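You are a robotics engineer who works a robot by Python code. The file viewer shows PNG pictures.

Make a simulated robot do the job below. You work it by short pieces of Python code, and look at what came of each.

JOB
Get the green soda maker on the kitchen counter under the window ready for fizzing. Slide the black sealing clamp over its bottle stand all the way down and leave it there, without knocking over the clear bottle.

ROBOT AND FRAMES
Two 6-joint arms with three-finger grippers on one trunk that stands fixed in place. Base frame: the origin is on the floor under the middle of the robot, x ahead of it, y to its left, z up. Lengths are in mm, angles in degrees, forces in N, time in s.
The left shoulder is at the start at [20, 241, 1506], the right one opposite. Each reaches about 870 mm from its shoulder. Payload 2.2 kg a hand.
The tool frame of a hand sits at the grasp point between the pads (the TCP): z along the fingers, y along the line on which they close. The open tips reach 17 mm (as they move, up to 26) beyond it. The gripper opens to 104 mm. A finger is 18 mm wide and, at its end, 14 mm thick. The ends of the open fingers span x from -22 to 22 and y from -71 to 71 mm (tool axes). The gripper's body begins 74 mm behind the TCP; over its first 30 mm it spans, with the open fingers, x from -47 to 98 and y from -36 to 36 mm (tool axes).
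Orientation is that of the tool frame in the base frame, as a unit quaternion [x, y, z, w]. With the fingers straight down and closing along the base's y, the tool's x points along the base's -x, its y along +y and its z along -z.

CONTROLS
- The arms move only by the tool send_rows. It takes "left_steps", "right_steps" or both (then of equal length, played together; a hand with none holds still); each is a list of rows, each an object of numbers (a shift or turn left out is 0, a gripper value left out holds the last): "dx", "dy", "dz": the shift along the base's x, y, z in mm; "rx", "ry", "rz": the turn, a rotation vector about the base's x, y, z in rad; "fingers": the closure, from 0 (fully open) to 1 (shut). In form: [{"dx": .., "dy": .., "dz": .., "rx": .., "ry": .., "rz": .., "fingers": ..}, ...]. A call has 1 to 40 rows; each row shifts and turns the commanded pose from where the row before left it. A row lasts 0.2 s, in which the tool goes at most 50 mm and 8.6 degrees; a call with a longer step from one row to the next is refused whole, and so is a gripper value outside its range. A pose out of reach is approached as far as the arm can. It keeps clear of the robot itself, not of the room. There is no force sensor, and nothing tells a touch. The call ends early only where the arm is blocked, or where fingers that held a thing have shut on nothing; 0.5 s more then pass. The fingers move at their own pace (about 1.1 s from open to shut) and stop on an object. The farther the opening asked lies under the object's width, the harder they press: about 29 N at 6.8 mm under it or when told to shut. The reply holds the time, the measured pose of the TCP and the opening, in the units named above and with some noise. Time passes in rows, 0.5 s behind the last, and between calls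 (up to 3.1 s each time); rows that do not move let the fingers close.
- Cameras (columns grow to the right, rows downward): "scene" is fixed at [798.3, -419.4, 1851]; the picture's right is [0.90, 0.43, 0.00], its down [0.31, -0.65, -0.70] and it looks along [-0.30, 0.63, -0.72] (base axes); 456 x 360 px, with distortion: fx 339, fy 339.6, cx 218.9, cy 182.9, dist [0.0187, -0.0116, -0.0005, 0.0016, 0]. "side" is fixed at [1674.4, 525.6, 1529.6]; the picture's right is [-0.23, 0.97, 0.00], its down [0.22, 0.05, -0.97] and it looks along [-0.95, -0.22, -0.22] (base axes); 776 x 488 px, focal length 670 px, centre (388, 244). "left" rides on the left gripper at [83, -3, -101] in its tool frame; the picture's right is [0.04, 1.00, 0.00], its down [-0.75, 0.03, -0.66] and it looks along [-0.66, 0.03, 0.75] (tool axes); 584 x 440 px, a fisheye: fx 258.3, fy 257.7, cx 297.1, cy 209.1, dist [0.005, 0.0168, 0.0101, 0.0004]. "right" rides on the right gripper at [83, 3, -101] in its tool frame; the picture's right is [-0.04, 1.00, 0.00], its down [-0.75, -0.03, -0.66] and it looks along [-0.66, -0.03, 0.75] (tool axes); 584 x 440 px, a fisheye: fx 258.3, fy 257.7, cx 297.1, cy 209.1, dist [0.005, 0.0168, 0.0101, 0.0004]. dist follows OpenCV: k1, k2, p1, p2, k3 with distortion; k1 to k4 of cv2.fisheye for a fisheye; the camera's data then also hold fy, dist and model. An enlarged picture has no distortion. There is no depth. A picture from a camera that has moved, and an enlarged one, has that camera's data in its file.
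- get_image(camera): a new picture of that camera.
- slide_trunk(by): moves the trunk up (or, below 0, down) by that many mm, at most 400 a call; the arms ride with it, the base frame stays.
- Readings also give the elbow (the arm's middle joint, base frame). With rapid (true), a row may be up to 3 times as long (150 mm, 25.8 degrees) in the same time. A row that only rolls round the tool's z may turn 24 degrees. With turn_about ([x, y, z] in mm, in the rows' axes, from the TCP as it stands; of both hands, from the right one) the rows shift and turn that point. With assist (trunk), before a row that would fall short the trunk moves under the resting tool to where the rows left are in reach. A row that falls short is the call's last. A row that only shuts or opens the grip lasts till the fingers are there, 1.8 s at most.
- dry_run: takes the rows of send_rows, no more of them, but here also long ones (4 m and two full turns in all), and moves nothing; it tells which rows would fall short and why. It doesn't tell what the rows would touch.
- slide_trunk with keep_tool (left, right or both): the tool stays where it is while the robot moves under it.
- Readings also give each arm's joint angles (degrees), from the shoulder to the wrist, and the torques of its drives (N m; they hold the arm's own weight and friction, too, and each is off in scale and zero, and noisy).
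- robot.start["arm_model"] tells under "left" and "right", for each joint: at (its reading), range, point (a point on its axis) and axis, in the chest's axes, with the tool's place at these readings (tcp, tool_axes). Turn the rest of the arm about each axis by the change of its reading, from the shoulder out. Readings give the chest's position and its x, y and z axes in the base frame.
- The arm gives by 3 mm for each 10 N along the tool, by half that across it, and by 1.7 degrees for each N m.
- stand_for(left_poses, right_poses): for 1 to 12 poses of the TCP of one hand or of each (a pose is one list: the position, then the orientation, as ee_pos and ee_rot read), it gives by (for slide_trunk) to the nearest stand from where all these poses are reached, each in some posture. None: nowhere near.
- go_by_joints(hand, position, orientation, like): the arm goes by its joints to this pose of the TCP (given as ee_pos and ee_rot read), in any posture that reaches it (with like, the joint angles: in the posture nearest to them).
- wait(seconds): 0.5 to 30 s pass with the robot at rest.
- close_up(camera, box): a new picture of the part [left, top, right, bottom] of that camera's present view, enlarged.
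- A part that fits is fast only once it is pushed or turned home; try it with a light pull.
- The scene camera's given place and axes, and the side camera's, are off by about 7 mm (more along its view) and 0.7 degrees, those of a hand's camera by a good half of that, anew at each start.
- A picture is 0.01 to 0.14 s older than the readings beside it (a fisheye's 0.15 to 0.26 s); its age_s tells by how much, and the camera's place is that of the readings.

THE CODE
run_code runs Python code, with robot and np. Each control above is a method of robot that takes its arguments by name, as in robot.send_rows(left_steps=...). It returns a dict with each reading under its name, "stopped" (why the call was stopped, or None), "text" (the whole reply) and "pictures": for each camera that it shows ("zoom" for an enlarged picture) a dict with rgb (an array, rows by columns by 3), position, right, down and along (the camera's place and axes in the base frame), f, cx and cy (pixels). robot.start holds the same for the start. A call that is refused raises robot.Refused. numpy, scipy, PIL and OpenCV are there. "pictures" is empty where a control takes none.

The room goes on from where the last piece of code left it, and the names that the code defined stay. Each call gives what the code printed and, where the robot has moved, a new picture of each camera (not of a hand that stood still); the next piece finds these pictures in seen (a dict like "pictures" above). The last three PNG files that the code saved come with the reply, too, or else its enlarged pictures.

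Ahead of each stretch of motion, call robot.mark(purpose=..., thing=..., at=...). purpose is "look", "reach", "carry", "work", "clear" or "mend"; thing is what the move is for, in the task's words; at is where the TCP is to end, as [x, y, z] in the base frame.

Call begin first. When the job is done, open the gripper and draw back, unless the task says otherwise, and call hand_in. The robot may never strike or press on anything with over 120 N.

Request:
begin()

```text
The code runs in /workdir/runs/start0.
clock: 0.0
left_ee_pos: [363.6, 514.0, 1359.2]
left_ee_rot: [-0.001, 1.0, 0.001, 0.001]
left_grip_width: 103.9
left_joint angles: [-0.2, 103.7, 0.0, 107.0, 103.0, -85.8, 16.6]
left_joint torques: [9.71, 18.53, 0.69, -1.15, -0.02, 0.17, -0.04]
left_elbow: [51.8, 575.0, 1586.9]
right_ee_pos: [514.7, -240.3, 1116.4]
right_ee_rot: [0.001, 1.0, 0.0, 0.0]
right_grip_width: 103.6
right_joint angles: [29.5, 0.0, 0.0, 85.8, 0.0, -115.2, 0.0]
right_joint torques: [18.24, -0.7, -1.73, 8.18, 0.2, 0.23, -0.31]
right_elbow: [215.4, -241.0, 1221.1]
trunk travel left (down, up): [-698.0, 44.0]
chest position: [-0.6, 0.3, 1505.6]
chest axes: [[1.0, 0.0, -0.0008], [0.0, 1.0, -0.0002], [0.0008, 0.0002, 1.0]]
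at 0 s; pictures: scene, right, left, side
```

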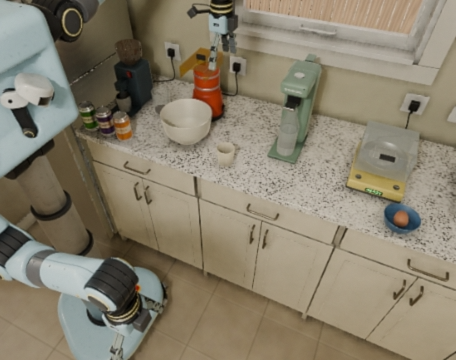

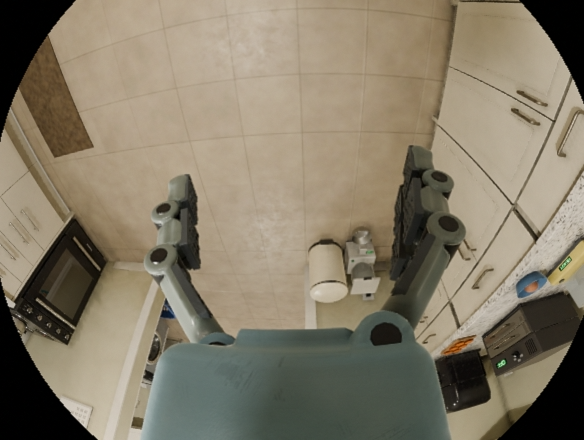

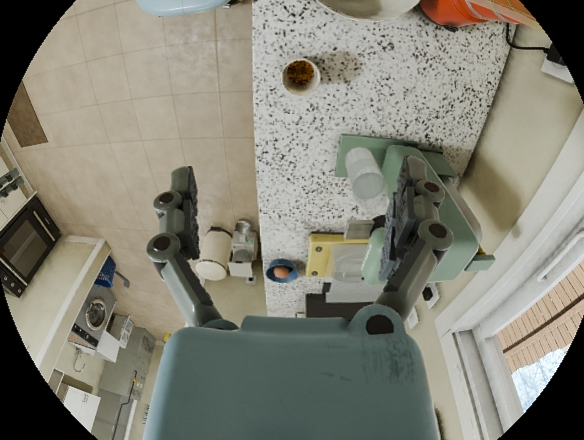

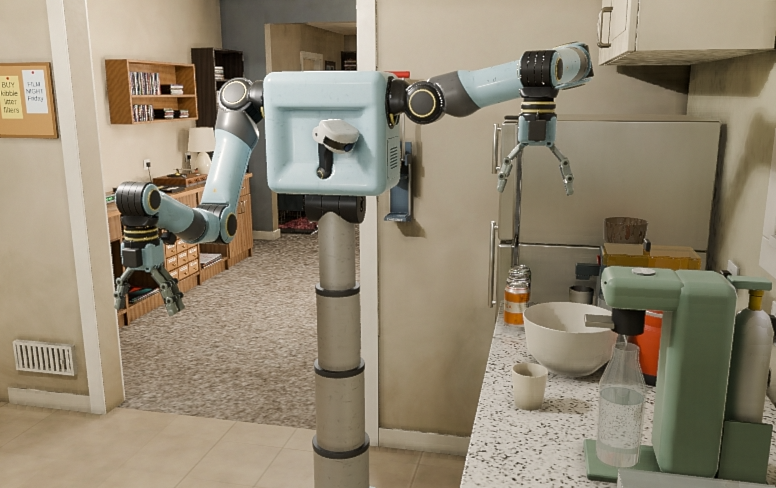

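```python
from PIL import Image
import cv2
Z={}
def cu(cam,box,name):
    r=robot.close_up(camera=cam,box=box)
    p=r['pictures']['zoom']; Z[name]=p
    Image.fromarray(p['rgb']).save(name+'.png')
    print(name,{k:v for k,v in p.items() if k!='rgb'},p['rgb'].shape)
    return p
cu('side',[560,250,700,390],'a')
cu('scene',[255,45,345,170],'b')
cu('left',[320,120,500,300],'c')
print(robot.start.keys())
```

```text
a {'position': array([1674.4,  525.6, 1529.6]), 'right': array([-0.2279,  0.9737,  0.    ]), 'down': array([ 0.2188,  0.0512, -0.9744]), 'along': array([-0.9488, -0.222 , -0.2247]), 'f': 2336.8, 'cx': -455.5, 'cy': -20.9, 'age_s': 0.015} (488, 776, 3)
b {'position': array([ 798.3, -419.4, 1851. ]), 'right': array([0.9012, 0.4333, 0.    ]), 'down': array([ 0.3114, -0.6478, -0.6953]), 'along': array([-0.3013,  0.6266, -0.7187]), 'f': 981.1, 'cx': -5.8, 'cy': 396.7, 'age_s': 0.039} (360, 456, 3)
c {'position': array([ 282.2,  511.3, 1457.6]), 'right': array([-0.041 ,  0.9991,  0.0025]), 'down': array([0.7526, 0.0292, 0.6579]), 'along': array([ 0.6573,  0.0289, -0.7531]), 'f': 618.8, 'cx': -55.2, 'cy': 288.7, 'age_s': 0.164} (584, 584, 3)
dict_keys(['stopped', 'text', 'clock', 'left_ee_pos', 'left_ee_rot', 'left_grip_width', 'left_joint angles', 'left_joint torques', 'left_elbow', 'right_ee_pos', 'right_ee_rot', 'right_grip_width', 'right_joint angles', 'right_joint torques', 'right_elbow', 'trunk travel left (down, up)', 'chest position', 'chest axes', 'pictures', 'arm_model'])
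at 0 s; pictures: a.png, b.png, c.png
```

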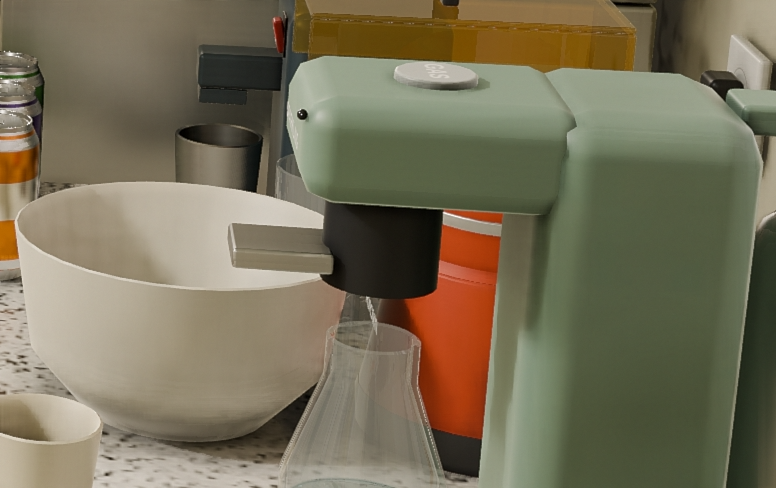

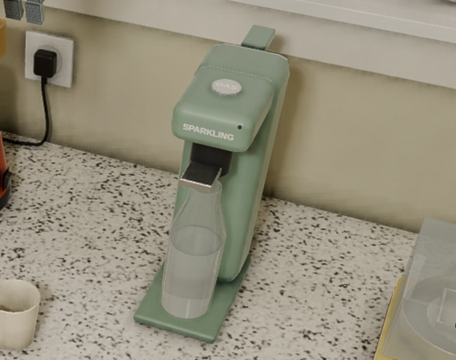

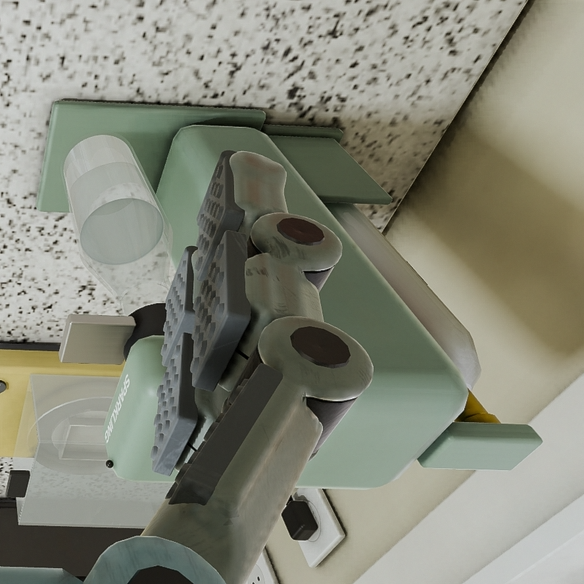

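```python
cu('side',[570,295,660,365],'a')
cu('scene',[270,80,320,130],'b')
cu('left',[330,195,400,265],'c')
```

```text
a {'position': array([1674.4,  525.6, 1529.6]), 'right': array([-0.2279,  0.9737,  0.    ]), 'down': array([ 0.2188,  0.0512, -0.9744]), 'along': array([-0.9488, -0.222 , -0.2247]), 'f': 4673.5, 'cx': -1194.5, 'cy': -355.5, 'age_s': 0.015} (488, 776, 3)
b {'position': array([ 798.3, -419.4, 1851. ]), 'right': array([0.9012, 0.4333, 0.    ]), 'down': array([ 0.3114, -0.6478, -0.6953]), 'along': array([-0.3013,  0.6266, -0.7187]), 'f': 2448.8, 'cx': -319.7, 'cy': 739.5, 'age_s': 0.039} (360, 456, 3)
c {'position': array([ 282.2,  511.3, 1457.6]), 'right': array([-0.041 ,  0.9991,  0.0025]), 'down': array([0.7526, 0.0292, 0.6579]), 'along': array([ 0.6573,  0.0289, -0.7531]), 'f': 1953.3, 'cx': -250.2, 'cy': 121.0, 'age_s': 0.164} (584, 584, 3)
at 0 s; pictures: a.png, b.png, c.png
```

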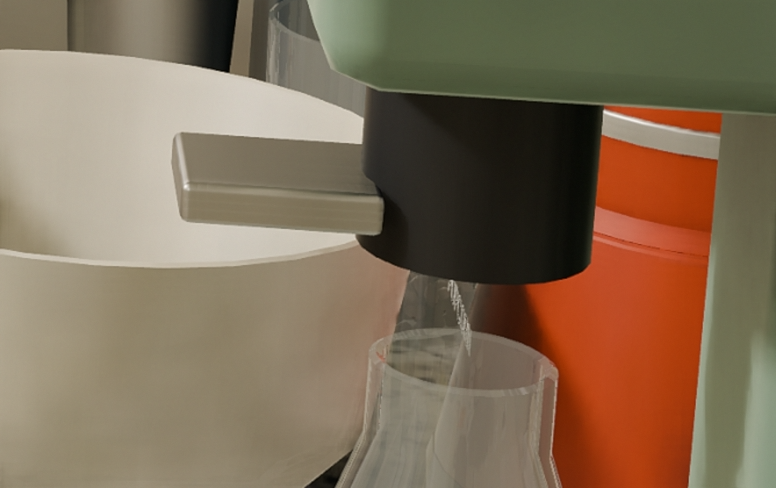

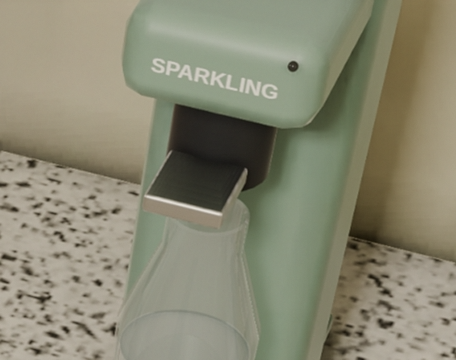

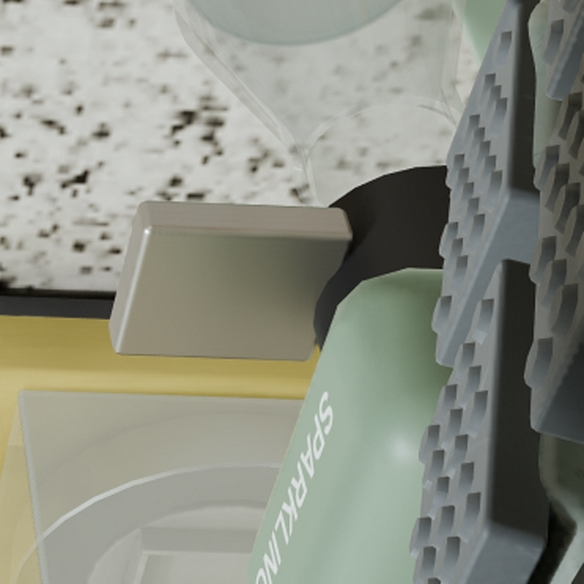

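```python
def ray(p,u,v):
    d=np.array(p['right'])*(u-p['cx'])/p['f']+np.array(p['down'])*(v-p['cy'])/p['f']+np.array(p['along'])
    return np.array(p['position'],float),d/np.linalg.norm(d)
def tri(*rs):
    A=np.zeros((3,3));b=np.zeros(3)
    for o,d in rs:
        M=np.eye(3)-np.outer(d,d);A+=M;b+=M@o
    x=np.linalg.solve(A,b)
    return x.round(1),[round(float(np.linalg.norm(np.cross(x-o,d))),1) for o,d in rs]
def hit(r,ax,val):
    o,d=r; return (o+d*(val-o[ax])/d[ax]).round(1)
def proj(p,x):
    v=np.array(x)-p['position']; z=v@p['along']
    return np.array([p['cx']+p['f']*(v@p['right'])/z,p['cy']+p['f']*(v@p['down'])/z]).round(1)
A,B,C=Z['a'],Z['b'],Z['c']
print('tip top -x',tri(ray(A,179,134),ray(B,146,196),ray(C,147,229)))
print('tip top +x',tri(ray(A,186,185),ray(B,222,213),ray(C,117,352)))
print('tip bot +x',tri(ray(A,185,220),ray(B,220,226),ray(C,109,325)))
print('tip bot -x',tri(ray(A,173,166),ray(B,143,208),ray(C,141,203)))
print('root top -x',tri(ray(B,172,151),ray(C,349,236)))
print('root top +x',tri(ray(A,381,197),ray(B,246,170)))
A0,B0,C0=A,B,C
A=cu('side',[560,250,700,390],'a')
B=cu('scene',[255,45,345,170],'b')
C=cu('left',[320,120,500,300],'c')
print('dot',tri(ray(A,302,114),ray(B,240,127),ray(C,110,464)))
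print('base corner -x',tri(ray(B,134,316),ray(C,53,103)))
print('base corner +x',tri(ray(B,213,338),ray(C,38,209)))
print(robot.start['arm_model']['left'])
```

```text
tip top -x (array([ 560.5,  605.6, 1167.7]), [4.9, 4.6, 0.9])
tip top +x (array([ 598.5,  605.6, 1168.1]), [5.2, 5.1, 0.4])
tip bot +x (array([ 598.8,  605.7, 1160. ]), [5.4, 5.7, 0.6])
tip bot -x (array([ 560.2,  605.2, 1160.1]), [5.7, 5.2, 1.0])
root top -x (array([ 558.2,  646.7, 1173.2]), [1.2, 1.2])
root top +x (array([ 597.4,  648.7, 1167.6]), [4.6, 4.6])
a {'position': array([1674.4,  525.6, 1529.6]), 'right': array([-0.2279,  0.9737,  0.    ]), 'down': array([ 0.2188,  0.0512, -0.9744]), 'along': array([-0.9488, -0.222 , -0.2247]), 'f': 2336.8, 'cx': -455.5, 'cy': -20.9, 'age_s': 0.015} (488, 776, 3)
b {'position': array([ 798.3, -419.4, 1851. ]), 'right': array([0.9012, 0.4333, 0.    ]), 'down': array([ 0.3114, -0.6478, -0.6953]), 'along': array([-0.3013,  0.6266, -0.7187]), 'f': 981.1, 'cx': -5.8, 'cy': 396.7, 'age_s': 0.039} (360, 456, 3)
c {'position': array([ 282.2,  511.3, 1457.6]), 'right': array([-0.041 ,  0.9991,  0.0025]), 'down': array([0.7526, 0.0292, 0.6579]), 'along': array([ 0.6573,  0.0289, -0.7531]), 'f': 618.8, 'cx': -55.2, 'cy': 288.7, 'age_s': 0.164} (584, 584, 3)
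dot (array([ 613.9,  629. , 1239.3]), [5.0, 5.3, 0.4])
base corner -x (array([520.3, 620.5, 923.8]), [0.4, 0.4])
base corner +x (array([635.4, 623.3, 924.2]), [0.2, 0.2])
{'at': [-0.19, 103.72, 0.0, 106.97, 103.01, -85.77, 16.59], 'range': [[-66.0, 170.0], [-23.0, 147.0], [0.0, 0.0], [2.0, 144.0], [-164.0, 164.0], [-115.0, 115.0], [-172.0, 172.0]], 'point': [[19.5, 169.9, 0.3], [19.5, 240.9, 0.3], [19.6, 340.9, 24.7], [50.2, 574.3, 81.7], [156.0, 573.8, 81.2], [362.0, 512.8, 65.7], [362.1, 512.8, 10.7]], 'axis': [[0.0, -1.0, -0.0002], [1.0, 0.0, -0.0031], [0.0, 0.0, 0.0], [-0.003, 0.2374, -0.9714], [-0.9563, 0.2835, 0.0722], [-0.2843, -0.9587, -0.0016], [-0.002, -0.0011, 1.0]], 'slides': [False, False, False, False, False, False, False], 'tcp': [362.4, 513.0, -146.5], 'tool_axes': [[-1.0, -0.0012, -0.002], [-0.0012, 1.0, 0.0011], [0.002, 0.0011, -1.0]]}
at 0 s; pictures: a.png, b.png, c.png
```

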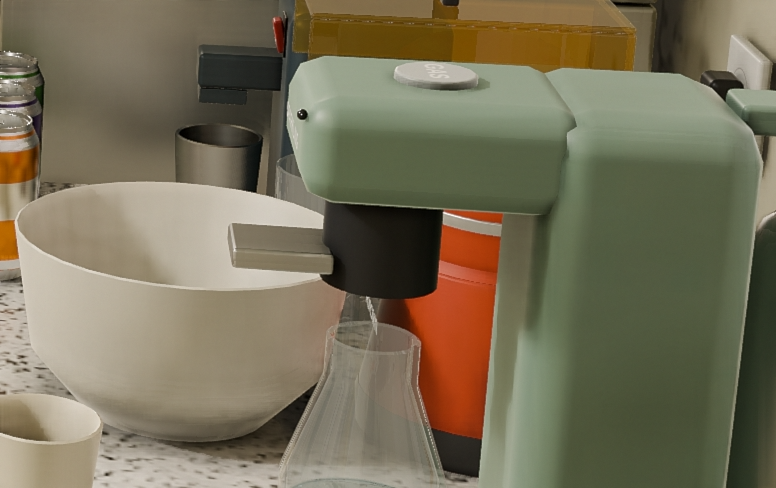

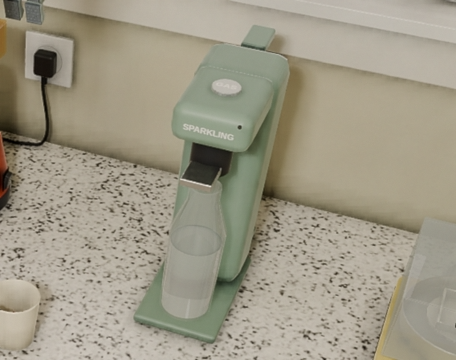

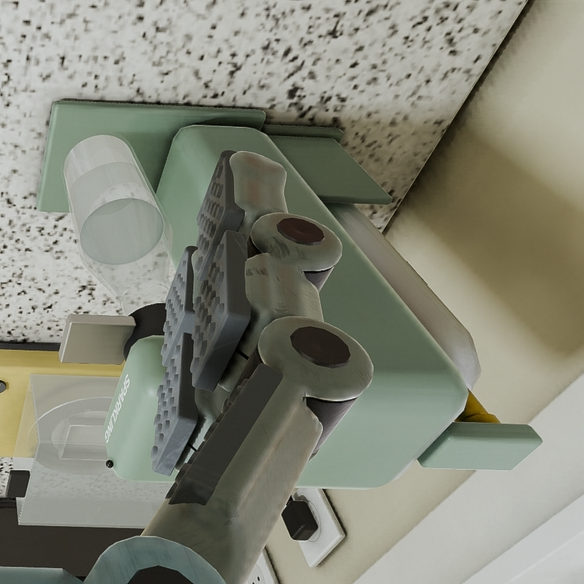

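```python
from scipy.spatial.transform import Rotation as R
for n,(u,v),x in [('tab tip top',(186,185),598.5),('tab tip bot',(185,221),598.5),('head bot front',(385,92),620),('clamp botL',(357,240),579.5),('clamp botR',(591,258),579.5),('neckL',(369,352),579.5),('neckR',(558,374),579.5)]:
    print(n,hit(ray(A0,u,v),0,x))
for n,(u,v),x in [('head front',(303,165),615),('head front far',(288,125),545),('bottle shoulder L',(280,470),579.5),('bottle shoulder R',(444,480),579.5)]:
    print(n,hit(ray(A,u,v),0,x))
D=cu('side',[560,300,720,488],'d')
def draw(p,name,circles):
    im=p['rgb'].copy()
    for c,r,col in circles:
        for t in np.linspace(0,2*np.pi,36):
            q=proj(p,np.array(c)+[r*np.cos(t),r*np.sin(t),0]); cv2.circle(im,(int(q[0]),int(q[1])),1,col,-1)
    Image.fromarray(im).save(name+'.png')
cs=[([578.5,671,1148],27,(255,0,0)),([578.5,671,1121],22,(0,0,255)),([578.5,671,926],39,(255,0,255))]
draw(B,'b',cs);draw(C,'c',cs)
r=robot.dry_run(left_steps=[dict(dx=216,dy=60,dz=-135,rx=np.radians(50),fingers=1),dict(dy=28,dz=-22),dict(dz=-60)])
print(r['text'])
```

```text
tab tip top [ 598.5  603.3 1163.2]
tab tip bot [ 598.5  603.6 1154.4]
head bot front [ 620.   643.1 1195.9]
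clamp botL [ 579.5  644.  1146.3]
clamp botR [ 579.5  696.  1146.3]
neckL [ 579.5  648.7 1118.7]
neckR [ 579.5  691.  1117.1]
head front [ 615.   629.  1211.1]
head front far [ 545.   627.6 1209.6]
bottle shoulder L [ 579.5  632.6 1047.2]
bottle shoulder R [ 579.5  706.8 1049.9]
d {'position': array([1674.4,  525.6, 1529.6]), 'right': array([-0.2279,  0.9737,  0.    ]), 'down': array([ 0.2188,  0.0512, -0.9744]), 'along': array([-0.9488, -0.222 , -0.2247]), 'f': 1740.1, 'cx': -231.1, 'cy': -145.4, 'age_s': 0.015} (488, 776, 3)
left hand would fall short: row 1, 2, 3 (row 1: joint 2 at its end (1 is at the shoulder); short by 110.0 mm and 21.0 degrees; another posture of the arm reaches the last pose; with assist the robot looks for a place from which the rows are in reach)
at 0 s; pictures: scene, side, d.png, b.png, c.png
```

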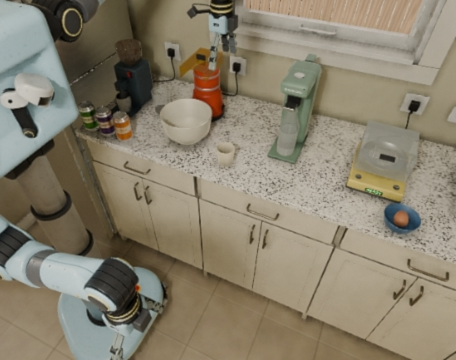

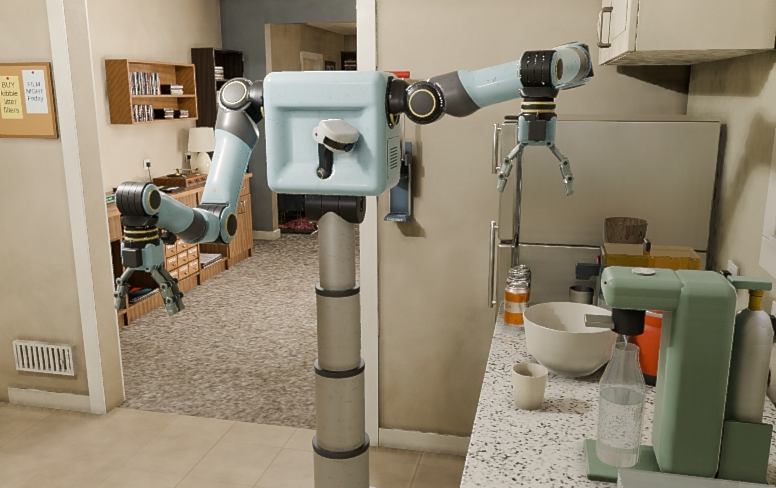

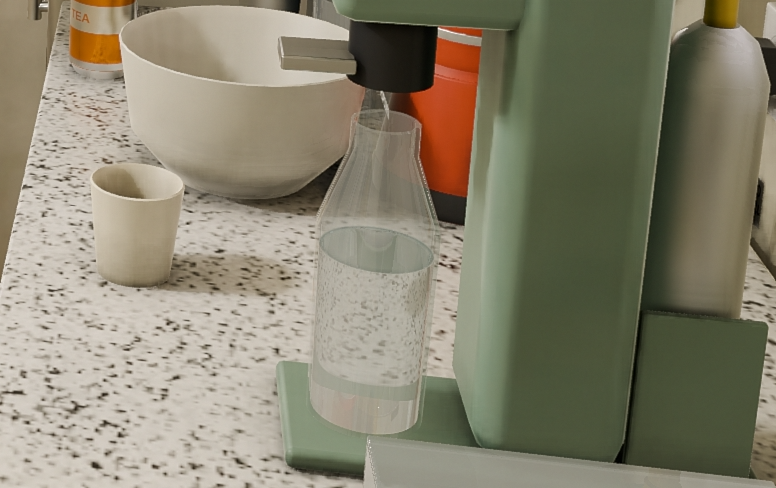

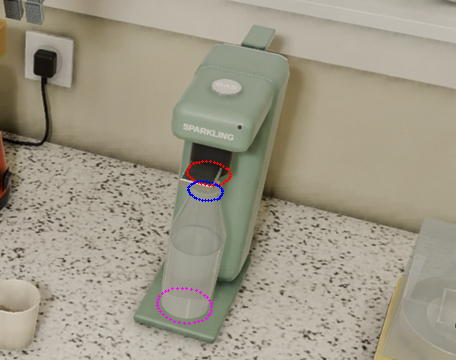

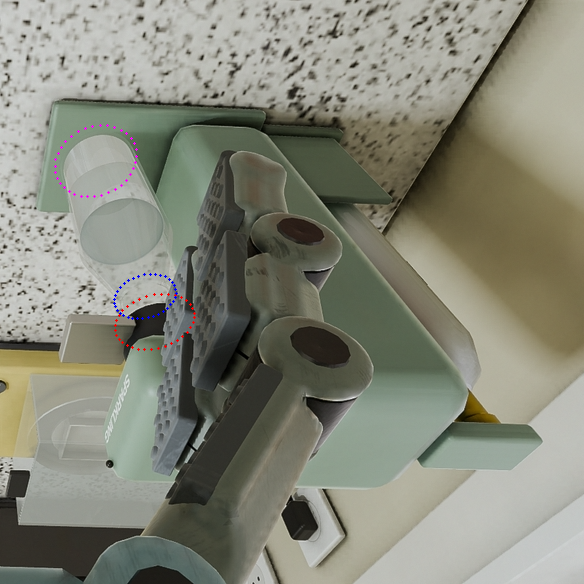

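```python
from scipy.optimize import least_squares
M=robot.start['arm_model']['left']
q0=np.array(M['at']);rng=np.array(M['range']);PT=np.array(M['point']);AX=np.array(M['axis'])
chest=np.array(robot.start['chest position'])
idx=[0,1,3,4,5,6]
def fk(q,pts=False):
    Rm=np.eye(3);t=np.zeros(3);P=[]
    for i in range(7):
        P.append(Rm@PT[i]+t+chest)
        if i==2: continue
        Ri=R.from_rotvec(AX[i]/np.linalg.norm(AX[i])*np.radians(q[i]-q0[i])).as_matrix()
        t=t+Rm@(PT[i]-Ri@PT[i]);Rm=Rm@Ri
    p=Rm@np.array(M['tcp'])+t+chest;Ro=Rm@np.array(M['tool_axes']).T
    return (p,Ro,np.array(P)) if pts else (p,Ro)
def ik(p,Ro,qs):
    def f(x):
        q=np.zeros(7);q[idx]=x;pp,RR=fk(q)
        return np.r_[pp-p,300*R.from_matrix(RR@Ro.T).as_rotvec()]
    s=least_squares(f,np.clip(np.array(qs)[idx],rng[idx,0]+.01,rng[idx,1]-.01),bounds=(rng[idx,0],rng[idx,1]),max_nfev=60)
    q=np.zeros(7);q[idx]=s.x
    return q,np.linalg.norm(s.fun)
R0=R.from_quat(robot.start['left_ee_rot'])
p0=np.array(robot.start['left_ee_pos'])
print(fk(q0))
rs=np.random.RandomState(0)
for tilt,yaw in [(50,0),(40,-30),(50,-30),(30,-45),(45,-45),(45,-60),(60,-60)]:
    Ro=(R.from_euler('z',yaw,degrees=True)*R.from_euler('x',tilt,degrees=True)*R0).as_matrix()
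    tip=np.array([579.5,615,1170]);p=tip-26*Ro[:,2]
    sols=[]
    for k in range(14):
        q,e=ik(p,Ro,q0 if k==0 else rs.uniform(rng[:,0],rng[:,1]))
        if e<1 and not any(np.abs(q-s).max()<2 for s in sols): sols.append(q)
    print(tilt,yaw)
    for s in sols: print('   ',s.round(0),fk(s,True)[2][3].round())
```

```text
(array([ 361.8,  513.3, 1359.1]), array([[-1.    , -0.0012,  0.002 ],
       [-0.0012,  1.    ,  0.0011],
       [-0.002 ,  0.0011, -1.    ]]))
50 0
    [ 45.  20.   0.  52. -35. -87. -15.] [ 270.  358. 1301.]
    [ 45.  20.   0.  52. 145.  87. 165.] [ 270.  358. 1301.]
40 -30
    [ 32.  32.   0.  75.  -2. -82. -42.] [ 199.  423. 1275.]
50 -30
    [ 27.  30.   0.  79. -12. -76. -37.] [ 180.  412. 1254.]
30 -45
    [-65. 142.   0.  71. 113. -20. -23.] [ 277.  451. 1594.]
    [-65. 142.   0.  71. -67.  20. 157.] [ 277.  451. 1594.]
    [ 34.  38.   0.  71.  16. -83. -59.] [ 197.  451. 1298.]
45 -45
    [-65. 142.   0.  83.  44. -26.  45.] [ 276.  452. 1594.]
    [ -65.  142.    0.   83. -136.   26. -135.] [ 276.  452. 1594.]
    [ 23.  38.   0.  83.   8. -72. -49.] [ 152.  452. 1269.]
45 -60
    [-62. 135.   0.  84.  18. -18.  51.] [ 247.  485. 1592.]
    [  18.   45.    0.   84. -156.   63.  118.] [ 123.  485. 1285.]
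    [ -62.  135.    0.   84. -162.   18. -129.] [ 247.  485. 1592.]
    [ 18.  45.   0.  84.  24. -63. -62.] [ 123.  485. 1285.]
60 -60
    [  8.  45.   0.  88.  10. -46. -48.] [  84.  484. 1271.]
at 0 s; pictures: none, as the robot has not moved
```

```python
S=robot.start['pictures']
print('blender top',tri(ray(S['side'],650,252),ray(S['scene'],203,60)))
print('coffee top',tri(ray(S['side'],626,220),ray(S['scene'],129,45)))
print('bowl rim',tri(ray(S['side'],573,317),ray(S['scene'],186,113)))
print('cup rim',tri(ray(S['side'],530,369),ray(S['scene'],226,147)))
np.set_printoptions(suppress=True,linewidth=160)
for tilt,yaw in [(50,0),(50,-15),(50,-30)]:
    Ro=(R.from_euler('z',yaw,degrees=True)*R.from_euler('x',tilt,degrees=True)*R0).as_matrix()
    tip=np.array([579.5,565,1215]);p=tip-26*Ro[:,2]
    q,e=ik(p,Ro,[40,25,0,60,-20,-80,-20]);print(tilt,yaw,q.round(),e)
    for s in np.linspace(0,1,11):
        pp,RR,P=fk(q0+(q-q0)*s,True);print('  ',pp.round(),RR[:,2].round(2),'elbow',P[3].round(),'wrist',P[5].round())
    for z in (1170,1140,1110):
        q2,e=ik(np.array([579.5,615,z])-26*Ro[:,2],Ro,q);print(z,q2.round(),round(e,2))
```

```text
blender top (array([ 157. ,  761.3, 1189. ]), [6.2, 6.2])
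coffee top (array([-207.4,  748.3, 1189.4]), [4.4, 4.4])
bowl rim (array([ 149.8,  608.2, 1022.7]), [4.0, 4.0])
cup rim (array([378. , 520.2, 983.5]), [5.4, 5.4])
50 0 [ 45.  16.   0.  63. -38. -96. -19.] 1.6499110787158712e-12
   [ 362.  513. 1359.] [ 0.  0. -1.] elbow [  50.  575. 1587.] wrist [ 361.  513. 1571.]
   [ 390.  564. 1349.] [ 0.13  0.09 -0.99] elbow [  47.  583. 1538.] wrist [ 362.  544. 1558.]
   [ 414.  609. 1335.] [ 0.22  0.19 -0.96] elbow [  53.  584. 1488.] wrist [ 366.  568. 1538.]
   [ 433.  645. 1316.] [ 0.27  0.29 -0.92] elbow [  66.  576. 1440.] wrist [ 376.  585. 1512.]
   [ 450.  671. 1294.] [ 0.28  0.38 -0.88] elbow [  86.  561. 1396.] wrist [ 391.  592. 1482.]
   [ 467.  684. 1269.] [ 0.25  0.46 -0.85] elbow [ 113.  538. 1358.] wrist [ 413.  587. 1450.]
   [ 485.  683. 1246.] [ 0.21  0.53 -0.83] elbow [ 143.  508. 1327.] wrist [ 441.  571. 1421.]
   [ 505.  667. 1227.] [ 0.15  0.59 -0.8 ] elbow [ 177.  472. 1305.] wrist [ 474.  542. 1396.]
   [ 528.  638. 1216.] [ 0.09  0.65 -0.76] elbow [ 211.  431. 1292.] wrist [ 510.  501. 1377.]
   [ 553.  596. 1217.] [ 0.04  0.7  -0.71] elbow [ 244.  385. 1288.] wrist [ 546.  447. 1367.]
   [ 579.  545. 1232.] [ 0.    0.77 -0.64] elbow [ 273.  336. 1293.] wrist [ 579.  382. 1368.]
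1170 [ 45.  20.   0.  52. -35. -87. -15.] 0.0
1140 [ 45.  19.   0.  47. -35. -83. -11.] 0.0
1110 [ 46.  18.   0.  41. -37. -78.  -8.] 0.0
50 -15 [ 36.  20.   0.  78. -29. -92. -31.] 6.632345267641766e-13
   [ 362.  513. 1359.] [ 0.  0. -1.] elbow [  50.  575. 1587.] wrist [ 361.  513. 1571.]
   [ 387.  553. 1344.] [ 0.12  0.08 -0.99] elbow [  47.  583. 1540.] wrist [ 362.  536. 1554.]
   [ 411.  587. 1328.] [ 0.22  0.16 -0.96] elbow [  51.  584. 1491.] wrist [ 365.  552. 1532.]
   [ 433.  615. 1310.] [ 0.28  0.25 -0.93] elbow [  61.  578. 1444.] wrist [ 373.  562. 1506.]
   [ 453.  635. 1290.] [ 0.32  0.33 -0.89] elbow [  77.  564. 1400.] wrist [ 386.  564. 1479.]
   [ 473.  646. 1271.] [ 0.33  0.42 -0.85] elbow [  98.  543. 1360.] wrist [ 403.  558. 1451.]
   [ 492.  647. 1252.] [ 0.32  0.49 -0.81] elbow [ 122.  516. 1326.] wrist [ 424.  542. 1424.]
   [ 512.  637. 1237.] [ 0.3   0.56 -0.77] elbow [ 150.  483. 1299.] wrist [ 449.  517. 1401.]
   [ 533.  616. 1227.] [ 0.27  0.63 -0.73] elbow [ 178.  445. 1278.] wrist [ 476.  483. 1383.]
   [ 554.  585. 1225.] [ 0.23  0.68 -0.69] elbow [ 207.  403. 1266.] wrist [ 505.  440. 1372.]
   [ 574.  546. 1232.] [ 0.2   0.74 -0.64] elbow [ 233.  357. 1262.] wrist [ 532.  389. 1368.]
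1170 [ 35.  24.   0.  69. -25. -82. -27.] 0.0
1140 [ 34.  23.   0.  65. -26. -79. -24.] 0.0
1110 [ 34.  22.   0.  60. -27. -75. -22.] 0.0
50 -30 [ 28.  26.   0.  88. -16. -87. -40.] 1.211556174504036e-12
   [ 362.  513. 1359.] [ 0.  0. -1.] elbow [  50.  575. 1587.] wrist [ 361.  513. 1571.]
   [ 385.  544. 1342.] [ 0.11  0.07 -0.99] elbow [  48.  583. 1543.] wrist [ 361.  530. 1552.]
   [ 408.  570. 1324.] [ 0.21  0.13 -0.97] elbow [  50.  584. 1498.] wrist [ 364.  541. 1530.]
   [ 430.  590. 1306.] [ 0.28  0.2  -0.94] elbow [  57.  580. 1453.] wrist [ 370.  547. 1505.]
   [ 452.  605. 1289.] [ 0.34  0.27 -0.9 ] elbow [  69.  569. 1411.] wrist [ 379.  547. 1479.]
   [ 473.  614. 1272.] [ 0.38  0.35 -0.86] elbow [  84.  552. 1371.] wrist [ 391.  541. 1454.]
   [ 493.  616. 1257.] [ 0.41  0.42 -0.81] elbow [ 103.  529. 1336.] wrist [ 407.  527. 1430.]
   [ 513.  610. 1244.] [ 0.42  0.48 -0.77] elbow [ 124.  501. 1305.] wrist [ 425.  507. 1408.]
   [ 533.  596. 1235.] [ 0.41  0.55 -0.73] elbow [ 147.  468. 1280.] wrist [ 445.  480. 1390.]
   [ 552.  576. 1230.] [ 0.4   0.61 -0.69] elbow [ 170.  431. 1261.] wrist [ 466.  447. 1376.]
   [ 569.  548. 1232.] [ 0.39  0.66 -0.64] elbow [ 193.  390. 1249.] wrist [ 488.  407. 1368.]
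1170 [ 27.  30.   0.  79. -12. -76. -37.] 0.0
1140 [ 26.  29.   0.  76. -14. -72. -35.] 0.0
1110 [ 25.  27.   0.  72. -16. -68. -33.] 0.0
at 0 s; pictures: none, as the robot has not moved
```

```python
lo=np.array([525,600,900]);hi=np.array([635,900,1275])
HP=np.array([[x,y,z] for x in(-22,22) for y in(-75,75) for z in(26,-40)]+[[x,y,z] for x in(-47,110) for y in(-45,45) for z in(-74,-140)])
def ori(tilt,yaw): return R.from_euler('z',yaw,degrees=True)*R.from_euler('x',tilt,degrees=True)*R.from_quat([0,1,0,0])
for p,tilt,yaw in [([520,450,1290],50,-20),([540,470,1270],50,-20),([550,470,1270],50,-10),([530,460,1280],50,-30)]:
    Ro=ori(tilt,yaw).as_matrix()
    q,e=ik(np.array(p),Ro,[40,25,0,60,-20,-80,-20])
    cl=[];path=[]
    for s in np.linspace(0,1,21):
        pp,RR=fk(q0+(q-q0)*s);W=pp+HP@RR.T;path.append(pp)
        cl.append(np.linalg.norm(W-np.clip(W,lo,hi),axis=1).min())
    path=np.array(path)
    print(p,yaw,q.round(),round(e,2),'clear',round(min(cl)),'ymax',path[:,1].max().round(),'zmin',path[:,2].min().round())
```

```text
[520, 450, 1290] -20 [  30.   11.    0.  104.  -37. -107.  -43.] 0.0 clear 10 ymax 574.0 zmin 1258.0
[540, 470, 1270] -20 [  31.   13.    0.   97.  -34. -102.  -40.] 0.0 clear 3 ymax 588.0 zmin 1248.0
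[550, 470, 1270] -10 [  36.   10.    0.   88.  -41. -104.  -33.] 0.0 clear 0 ymax 614.0 zmin 1242.0
[530, 460, 1280] -30 [  27.   16.    0.  106.  -26. -101.  -46.] 0.0 clear 7 ymax 563.0 zmin 1256.0
at 0 s; pictures: none, as the robot has not moved
```

```python
for p,tilt,yaw in [([480,470,1320],45,-30),([490,480,1330],45,-30),([500,480,1340],45,-25),([470,490,1320],40,-30),([480,480,1320],45,-40)]:
    Ro=ori(tilt,yaw).as_matrix()
    q,e=ik(np.array(p),Ro,[40,25,0,60,-20,-80,-20])
    cl=[];path=[]
    for s in np.linspace(0,1,21):
        pp,RR=fk(q0+(q-q0)*s);W=pp+HP@RR.T;path.append(pp)
        cl.append(np.linalg.norm(W-np.clip(W,lo,hi),axis=1).min())
    path=np.array(path)
    print(p,yaw,q.round(),round(e,2),'clear',round(min(cl)),'ymax',path[:,1].max().round(),'zmin',path[:,2].min().round())
    qq=q
    for s in (.33,.66,1):
        qq,e=ik(np.array(p)*(1-s)+s*np.array([579.5,575,1222]),ori(tilt+(50-tilt)*s,yaw*(1-s)).as_matrix(),qq);print('     ',qq.round(),round(e,1))
```

```text
[480, 470, 1320] -30 [  27.   25.    0.  116.  -14. -115.  -45.] 4.4 clear 36 ymax 550.0 zmin 1287.0
      [  30.   23.    0.  102.  -22. -109.  -39.] 0.0
      [  35.   21.    0.   84.  -29. -101.  -31.] 0.0
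      [ 46.  19.   0.  59. -36. -93. -18.] 0.0
[490, 480, 1330] -30 [  29.   27.    0.  114.  -12. -115.  -46.] 2.61 clear 43 ymax 555.0 zmin 1296.0
      [  31.   23.    0.  100.  -21. -108.  -40.] 0.0
      [  36.   21.    0.   83.  -29. -101.  -31.] 0.0
      [ 46.  19.   0.  59. -36. -93. -18.] 0.0
[500, 480, 1340] -25 [  33.   23.    0.  109.  -20. -115.  -47.] 7.92 clear 46 ymax 567.0 zmin 1299.0
      [  34.   22.    0.   97.  -25. -109.  -39.] 0.0
      [  38.   20.    0.   81.  -30. -101.  -30.] 0.0
      [ 46.  19.   0.  59. -36. -93. -18.] 0.0
[470, 490, 1320] -30 [  25.   36.    0.  115.    2. -115.  -37.] 15.4 clear 43 ymax 550.0 zmin 1294.0
      [  30.   27.    0.  102.  -14. -111.  -37.] 0.0
      [  36.   22.    0.   85.  -26. -102.  -31.] 0.0
      [ 46.  19.   0.  59. -36. -93. -18.] 0.0
[480, 480, 1320] -40 [  23.   35.    0.  119.    2. -111.  -44.] 0.0 clear 44 ymax 539.0 zmin 1292.0
      [  27.   27.    0.  105.  -14. -106.  -41.] 0.0
      [  34.   22.    0.   86.  -26. -100.  -33.] 0.0
      [ 46.  19.   0.  59. -36. -93. -18.] 0.0
at 0 s; pictures: none, as the robot has not moved
```

```python
pw=np.array([490,480,1325.]);Rw=ori(52,-35)
q,e=ik(pw,Rw.as_matrix(),[25,30,0,110,-5,-105,-45])
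cl=[]
for s in np.linspace(0,1,21):
    pp,RR=fk(q0+(q-q0)*s);W=pp+HP@RR.T
    cl.append(np.linalg.norm(W-np.clip(W,lo,hi),axis=1).min())
print(q.round(),e,min(cl))
assert e<0.5 and min(cl)>35
robot.mark(purpose='reach',thing='black sealing clamp',at=pw.tolist())
r=robot.go_by_joints(hand='left',position=pw.tolist(),orientation=Rw.as_quat().tolist(),like=q.tolist())
print(r['text'])
```

```text
[  23.   27.    0.  118.  -14. -108.  -47.] 4.312518857551288e-13 36.08204656248387
Traceback (most recent call last):
  File "code9", line 11, in <module>
    r=robot.go_by_joints(hand='left',position=pw.tolist(),orientation=Rw.as_quat().tolist(),like=q.tolist())
Refused: it found no way there; nothing moved
at 0 s; pictures: scene, side
```

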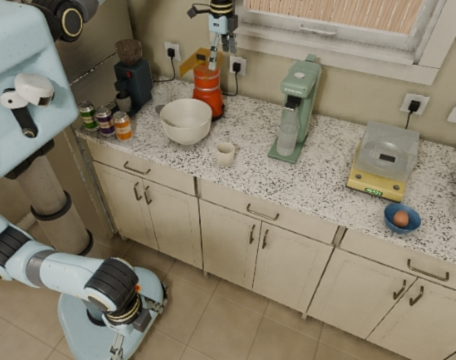

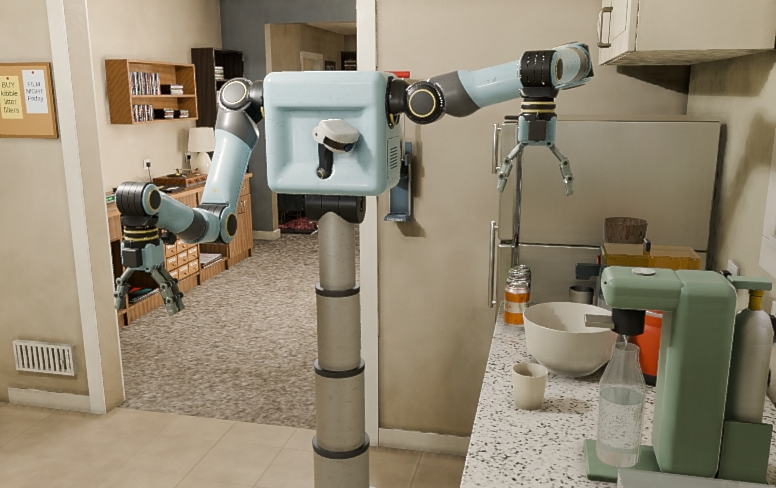

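```python
def jac(q):
    p,Rm=fk(q);J=[]
    for i in idx:
        qq=q.copy();qq[i]+=.01;p2,R2=fk(qq)
        J.append(np.r_[(p2-p)/300,R.from_matrix(R2@Rm.T).as_rotvec()]/np.radians(.01))
    return np.array(J).T
def rows_from(poses,p,Rc,fing=None):
    rows=[]
    for k,(pp,RR) in enumerate(poses):
        d=pp-p;rv=(RR*Rc.inv()).as_rotvec()
        row=dict(dx=float(d[0]),dy=float(d[1]),dz=float(d[2]),rx=float(rv[0]),ry=float(rv[1]),rz=float(rv[2]))
        if fing is not None: row['fingers']=fing
        rows.append(row);p,Rc=pp,RR
    return rows
qw=q.copy()
Q=[q0+(qw-q0)*s for s in np.linspace(0,1,17)]
for qq in Q: print(qq.round(),fk(qq)[0].round(),round(np.linalg.det(jac(qq)),2))
poses=[(fk(qq)[0],R.from_matrix(fk(qq)[1])) for qq in Q[1:]]
poses+= [(np.array([579.5,575,1222]),ori(50,0)),(np.array([579.5,603,1200]),ori(50,0)),(np.array([579.5,603,1140]),ori(50,0))]
print(robot.dry_run(left_steps=rows_from(poses,p0,R0,1))['text'])
```

```text
[ -0. 104.   0. 107. 103. -86.  17.] [ 362.  513. 1359.] -0.27
[  1.  99.   0. 108.  96. -87.  13.] [ 368.  524. 1345.] -0.17
[  3.  94.   0. 108.  88. -89.   9.] [ 376.  532. 1332.] -0.08
[  4.  89.   0. 109.  81. -90.   5.] [ 385.  539. 1320.] 0.01
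[  6.  85.   0. 110.  74. -91.   1.] [ 395.  543. 1310.] 0.1
[  7.  80.   0. 110.  66. -93.  -3.] [ 406.  545. 1301.] 0.18
[  9.  75.   0. 111.  59. -94.  -7.] [ 418.  546. 1295.] 0.26
[ 10.  70.   0. 112.  52. -95. -11.] [ 429.  545. 1290.] 0.34
[ 12.  66.   0. 113.  45. -97. -15.] [ 441.  543. 1288.] 0.41
[ 13.  61.   0. 113.  37. -98. -19.] [ 452.  539. 1287.] 0.47
[ 15.  56.   0. 114.  30. -99. -23.] [ 462.  533. 1288.] 0.53
[  16.   51.    0.  115.   23. -101.  -27.] [ 471.  527. 1291.] 0.58
[  18.   47.    0.  115.   15. -102.  -31.] [ 479.  519. 1296.] 0.62
[  19.   42.    0.  116.    8. -104.  -35.] [ 484.  511. 1302.] 0.66
[  21.   37.    0.  117.    1. -105.  -39.] [ 488.  501. 1309.] 0.69
[  22.   32.    0.  117.   -7. -106.  -43.] [ 490.  491. 1317.] 0.71
[  23.   27.    0.  118.  -14. -108.  -47.] [ 490.  480. 1325.] 0.72
every row is in reach
at 0 s; pictures: scene, side
```

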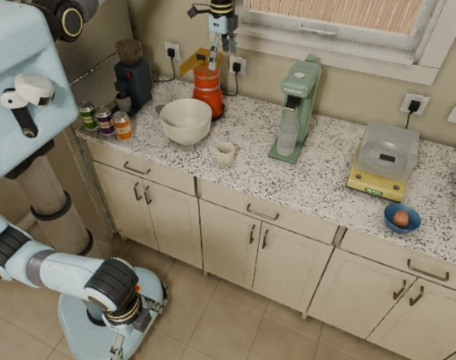

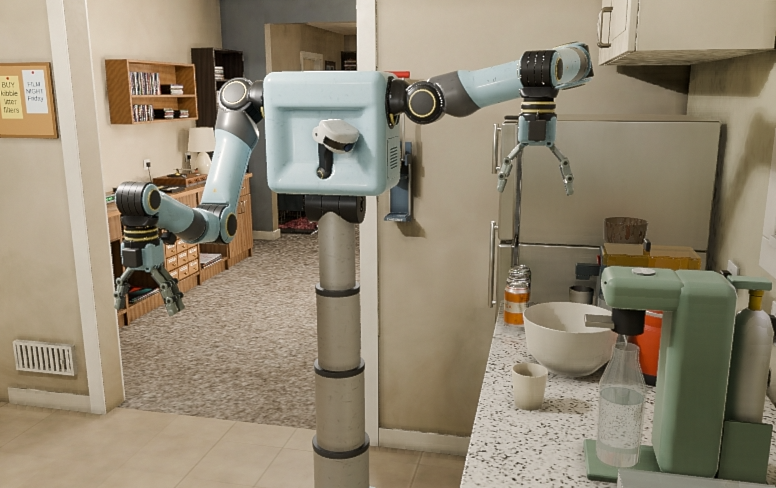

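```python
Rh=ori(50,0);ph=np.array([579.5,572,1220.])
qh,e=ik(ph,Rh.as_matrix(),[45,20,0,60,-36,-93,-18])
qc=np.array([12,45,0,112,15,-96,-30.])
N=22
ss=np.linspace(0,1,N+1)[1:]; ss=ss+0.18*ss**2*(1-ss)*4*0.9
Q=[(1-s)**2*q0+2*s*(1-s)*qc+s*s*qh for s in ss]
off=p0-fk(q0)[0]
poses=[]
for s,qq in zip(ss,Q):
    pp,RR=fk(qq);poses.append((pp+off*(1-s),R.from_matrix(RR)))
    print(qq.round(),pp.round(),RR[:,2].round(2),round(np.linalg.det(jac(qq)),2))
rows=rows_from(poses,p0,R0,1)
print(max(np.linalg.norm([r['dx'],r['dy'],r['dz']]) for r in rows),max(np.degrees(np.linalg.norm([r['rx'],r['ry'],r['rz']])) for r in rows))
print(robot.dry_run(left_steps=rows+[dict(dy=31,dz=-20),dict(dz=-65)])['text'])
```

```text
[  1.  98.   0. 107.  95. -87.  12.] [ 370.  526. 1340.] [ 0.05  0.05 -1.  ] -0.16
[  2.  93.   0. 107.  86. -88.   8.] [ 381.  538. 1323.] [ 0.1   0.09 -0.99] -0.05
[  4.  87.   0. 107.  78. -88.   4.] [ 394.  550. 1308.] [ 0.15  0.14 -0.98] 0.06
[  6.  82.   0. 107.  69. -89.   0.] [ 408.  561. 1294.] [ 0.21  0.19 -0.96] 0.17
[  7.  76.   0. 106.  61. -90.  -3.] [ 422.  571. 1283.] [ 0.25  0.25 -0.94] 0.28
[  9.  71.   0. 105.  52. -91.  -7.] [ 437.  581. 1273.] [ 0.29  0.3  -0.91] 0.39
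[ 11.  65.   0. 103.  44. -91. -10.] [ 451.  590. 1265.] [ 0.32  0.35 -0.88] 0.51
[ 14.  60.   0. 101.  36. -92. -12.] [ 464.  598. 1257.] [ 0.33  0.4  -0.85] 0.63
[ 16.  55.   0.  99.  28. -92. -14.] [ 476.  605. 1250.] [ 0.33  0.46 -0.83] 0.75
[ 19.  51.   0.  96.  21. -93. -16.] [ 487.  611. 1243.] [ 0.32  0.5  -0.8 ] 0.87
[ 21.  46.   0.  93.  13. -93. -18.] [ 497.  614. 1237.] [ 0.3   0.55 -0.78] 0.99
[ 24.  42.   0.  90.   6. -93. -19.] [ 506.  616. 1231.] [ 0.28  0.58 -0.76] 1.1
[ 26.  38.   0.  87.   0. -94. -20.] [ 515.  615. 1226.] [ 0.24  0.62 -0.75] 1.21
[ 29.  35.   0.  83.  -6. -94. -20.] [ 524.  613. 1222.] [ 0.21  0.65 -0.74] 1.3
[ 32.  32.   0.  80. -11. -94. -21.] [ 533.  610. 1219.] [ 0.17  0.67 -0.72] 1.38
[ 34.  29.   0.  76. -16. -94. -21.] [ 541.  605. 1216.] [ 0.13  0.69 -0.71] 1.45
[ 37.  26.   0.  73. -21. -93. -20.] [ 549.  599. 1215.] [ 0.1   0.71 -0.7 ] 1.5
[ 39.  24.   0.  69. -25. -93. -20.] [ 557.  593. 1215.] [ 0.07  0.72 -0.69] 1.53
[ 41.  22.   0.  66. -28. -93. -20.] [ 564.  587. 1216.] [ 0.05  0.74 -0.67] 1.55
[ 43.  21.   0.  64. -31. -93. -19.] [ 570.  581. 1217.] [ 0.03  0.75 -0.66] 1.55
[ 44.  19.   0.  61. -34. -93. -19.] [ 575.  576. 1219.] [ 0.01  0.76 -0.65] 1.54
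[ 45.  18.   0.  59. -36. -93. -18.] [ 579.  572. 1220.] [ 0.    0.77 -0.64] 1.53
24.139132286897592 6.215500104826445
every row is in reach
at 0 s; pictures: scene, side
```

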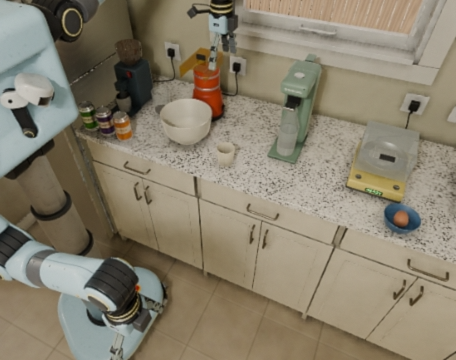

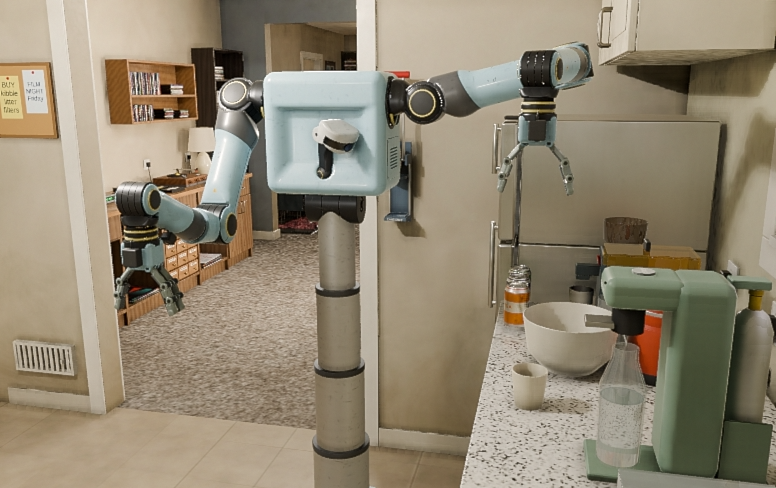

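```python
ph=np.array([579.5,562,1218.])
qh,e=ik(ph,Rh.as_matrix(),[45,20,0,60,-36,-93,-18])
ps=fk(q0)[0]
from math import comb
def bez(Cs,s):
    n=len(Cs)-1;return sum(comb(n,k)*s**k*(1-s)**(n-k)*Cs[k] for k in range(n+1))
def ctrl(x):
    Cs=[q0]
    for k in range(3):
        c=np.zeros(7);c[idx]=x[6*k:6*k+6];Cs.append(c)
    return Cs+[qh]
sg=np.linspace(0,1,15)
def cost(x):
    Cs=ctrl(x);res=[];Rp=None;qp=None
    for s in sg:
        qq=bez(Cs,s);pp,RR=fk(qq)
        res+=list(pp-(ps+(ph-ps)*s))
        if Rp is not None:
            res+=list(3*np.degrees(R.from_matrix(RR@Rp.T).as_rotvec()))+list(3*(qq-qp))
        Rp,qp=RR,qq
    return res
x0=np.concatenate([(q0+(qh-q0)*k/4)[idx] for k in (1,2,3)])
Cs=ctrl(least_squares(cost,x0,max_nfev=30).x)
N=20
ss=np.linspace(0,1,N+1)[1:]
poses=[]
for s in ss:
    qq=bez(Cs,s);pp,RR=fk(qq);poses.append((pp+off*(1-s),R.from_matrix(RR)))
    print(qq.round(),pp.round(),RR[:,2].round(2),round(np.linalg.det(jac(qq)),2))
rows=rows_from(poses,p0,R0,1)
print(max(np.linalg.norm([r['dx'],r['dy'],r['dz']]) for r in rows),max(np.degrees(np.linalg.norm([r['rx'],r['ry'],r['rz']])) for r in rows))
print(robot.dry_run(left_steps=rows+[dict(dy=41,dz=-18),dict(dz=-65)])['text'])
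```

```text
[  3.  98.   0. 108.  97. -87.  16.] [ 372.  517. 1352.] [ 0.07  0.01 -1.  ] -0.15
[  7.  92.   0. 108.  91. -89.  15.] [ 382.  520. 1345.] [ 0.12  0.02 -0.99] -0.04
[  9.  87.   0. 108.  85. -92.  14.] [ 392.  523. 1337.] [ 0.16  0.04 -0.99] 0.06
[ 12.  81.   0. 108.  78. -94.  13.] [ 403.  525. 1330.] [ 0.2   0.06 -0.98] 0.16
[ 15.  76.   0. 108.  72. -97.  11.] [ 414.  527. 1323.] [ 0.23  0.09 -0.97] 0.26
[  17.   71.    0.  107.   66. -100.    9.] [ 425.  530. 1316.] [ 0.25  0.12 -0.96] 0.36
[  19.   66.    0.  107.   59. -102.    7.] [ 437.  532. 1308.] [ 0.27  0.16 -0.95] 0.45
[  21.   61.    0.  106.   52. -104.    5.] [ 449.  535. 1302.] [ 0.28  0.19 -0.94] 0.54
[  23.   57.    0.  104.   45. -106.    2.] [ 460.  537. 1295.] [ 0.29  0.23 -0.93] 0.63
[  25.   52.    0.  102.   38. -107.   -0.] [ 472.  540. 1288.] [ 0.29  0.27 -0.92] 0.72
[  27.   48.    0.  100.   31. -108.   -3.] [ 484.  542. 1280.] [ 0.28  0.31 -0.91] 0.82
[  29.   44.    0.   98.   23. -109.   -6.] [ 495.  545. 1273.] [ 0.26  0.35 -0.9 ] 0.92
[  31.   40.    0.   95.   16. -109.   -8.] [ 506.  547. 1266.] [ 0.24  0.4  -0.88] 1.02
[  32.   36.    0.   91.    8. -108.  -11.] [ 517.  550. 1258.] [ 0.22  0.45 -0.87] 1.13
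[  34.   32.    0.   88.    0. -107.  -13.] [ 528.  553. 1251.] [ 0.18  0.5  -0.85] 1.24
[  36.   29.    0.   83.   -7. -105.  -15.] [ 539.  555. 1244.] [ 0.15  0.55 -0.82] 1.35
[  38.   25.    0.   78.  -15. -103.  -17.] [ 549.  557. 1237.] [ 0.11  0.6  -0.79] 1.45
[  41.   23.    0.   73.  -22. -100.  -18.] [ 559.  559. 1231.] [ 0.07  0.66 -0.75] 1.52
[ 43.  20.   0.  67. -30. -97. -18.] [ 569.  561. 1225.] [ 0.03  0.71 -0.7 ] 1.56
[ 45.  17.   0.  60. -37. -94. -18.] [ 579.  562. 1218.] [ 0.    0.77 -0.64] 1.55
13.79268474895412 5.2547783043507765
every row is in reach
at 0 s; pictures: scene, side
```

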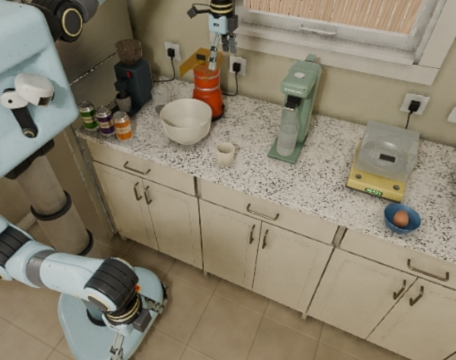

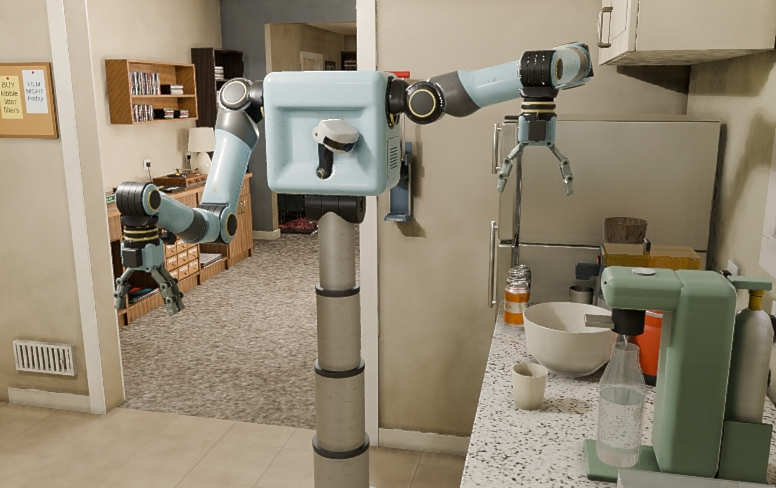

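```python
robot.mark(purpose='reach',thing='black sealing clamp',at=ph.tolist())
r=robot.send_rows(left_steps=rows)
print(r['text'])
A1=cu('side',[520,255,680,375],'a')
C1=cu('left',[220,110,480,330],'c')
B1=cu('scene',[255,55,335,135],'b')
```

```text
clock: 3.5
left_ee_pos: [525.6, 553.5, 1251.9]
left_ee_rot: [-0.01, 0.963, 0.247, 0.105]
left_grip_width: 0.0
left_joint angles: [-51.1, 146.5, 0.0, 89.0, 96.6, -38.0, 40.8]
left_joint torques: [18.83, 9.28, 0.7, -4.97, -0.46, 0.0, -0.16]
left_elbow: [266.3, 430.3, 1661.9]
left hand out of reach, approached as far as the arm can: row 15 (row 15: joint 2 at its end (1 is at the shoulder); short by 4.0 mm and 1.0 degrees)
right_ee_pos: [514.4, -240.0, 1116.5]
right_ee_rot: [0.001, 1.0, 0.0, 0.0]
right_grip_width: 103.6
right_joint angles: [29.5, 0.0, 0.0, 85.7, 0.0, -115.2, 0.0]
right_joint torques: [18.38, 0.12, -1.46, 8.05, 0.25, 0.24, -0.29]
right_elbow: [215.4, -241.0, 1221.1]
left joints allow a turn about the tool's z of: [210.0, -130.0]
trunk travel left (down, up): [-698.0, 44.0]
chest position: [-1.1, 0.5, 1505.6]
chest axes: [[1.0, 0.0, -0.0004], [0.0, 1.0, -0.0004], [0.0004, 0.0004, 1.0]]
a {'position': array([1674.4,  525.6, 1529.6]), 'right': array([-0.2279,  0.9737,  0.    ]), 'down': array([ 0.2188,  0.0512, -0.9744]), 'along': array([-0.9488, -0.222 , -0.2247]), 'f': 2726.2, 'cx': -474.1, 'cy': -44.7, 'age_s': 0.032} (488, 776, 3)
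c {'position': array([ 426. ,  504.4, 1318.5]), 'right': array([-0.1108,  0.8783,  0.4649]), 'down': array([ 0.6087, -0.3098,  0.7304]), 'along': array([ 0.7856,  0.364 , -0.5004]), 'f': 465.0, 'cx': 154.4, 'cy': 262.8, 'age_s': 0.182} (584, 584, 3)
b {'position': array([ 798.3, -419.4, 1851. ]), 'right': array([0.9012, 0.4333, 0.    ]), 'down': array([ 0.3114, -0.6478, -0.6953]), 'along': array([-0.3013,  0.6266, -0.7187]), 'f': 1531.5, 'cx': -114.3, 'cy': 574.8, 'age_s': 0.023} (360, 456, 3)
at 4 s; pictures: scene, left, side, a.png, c.png, b.png
```

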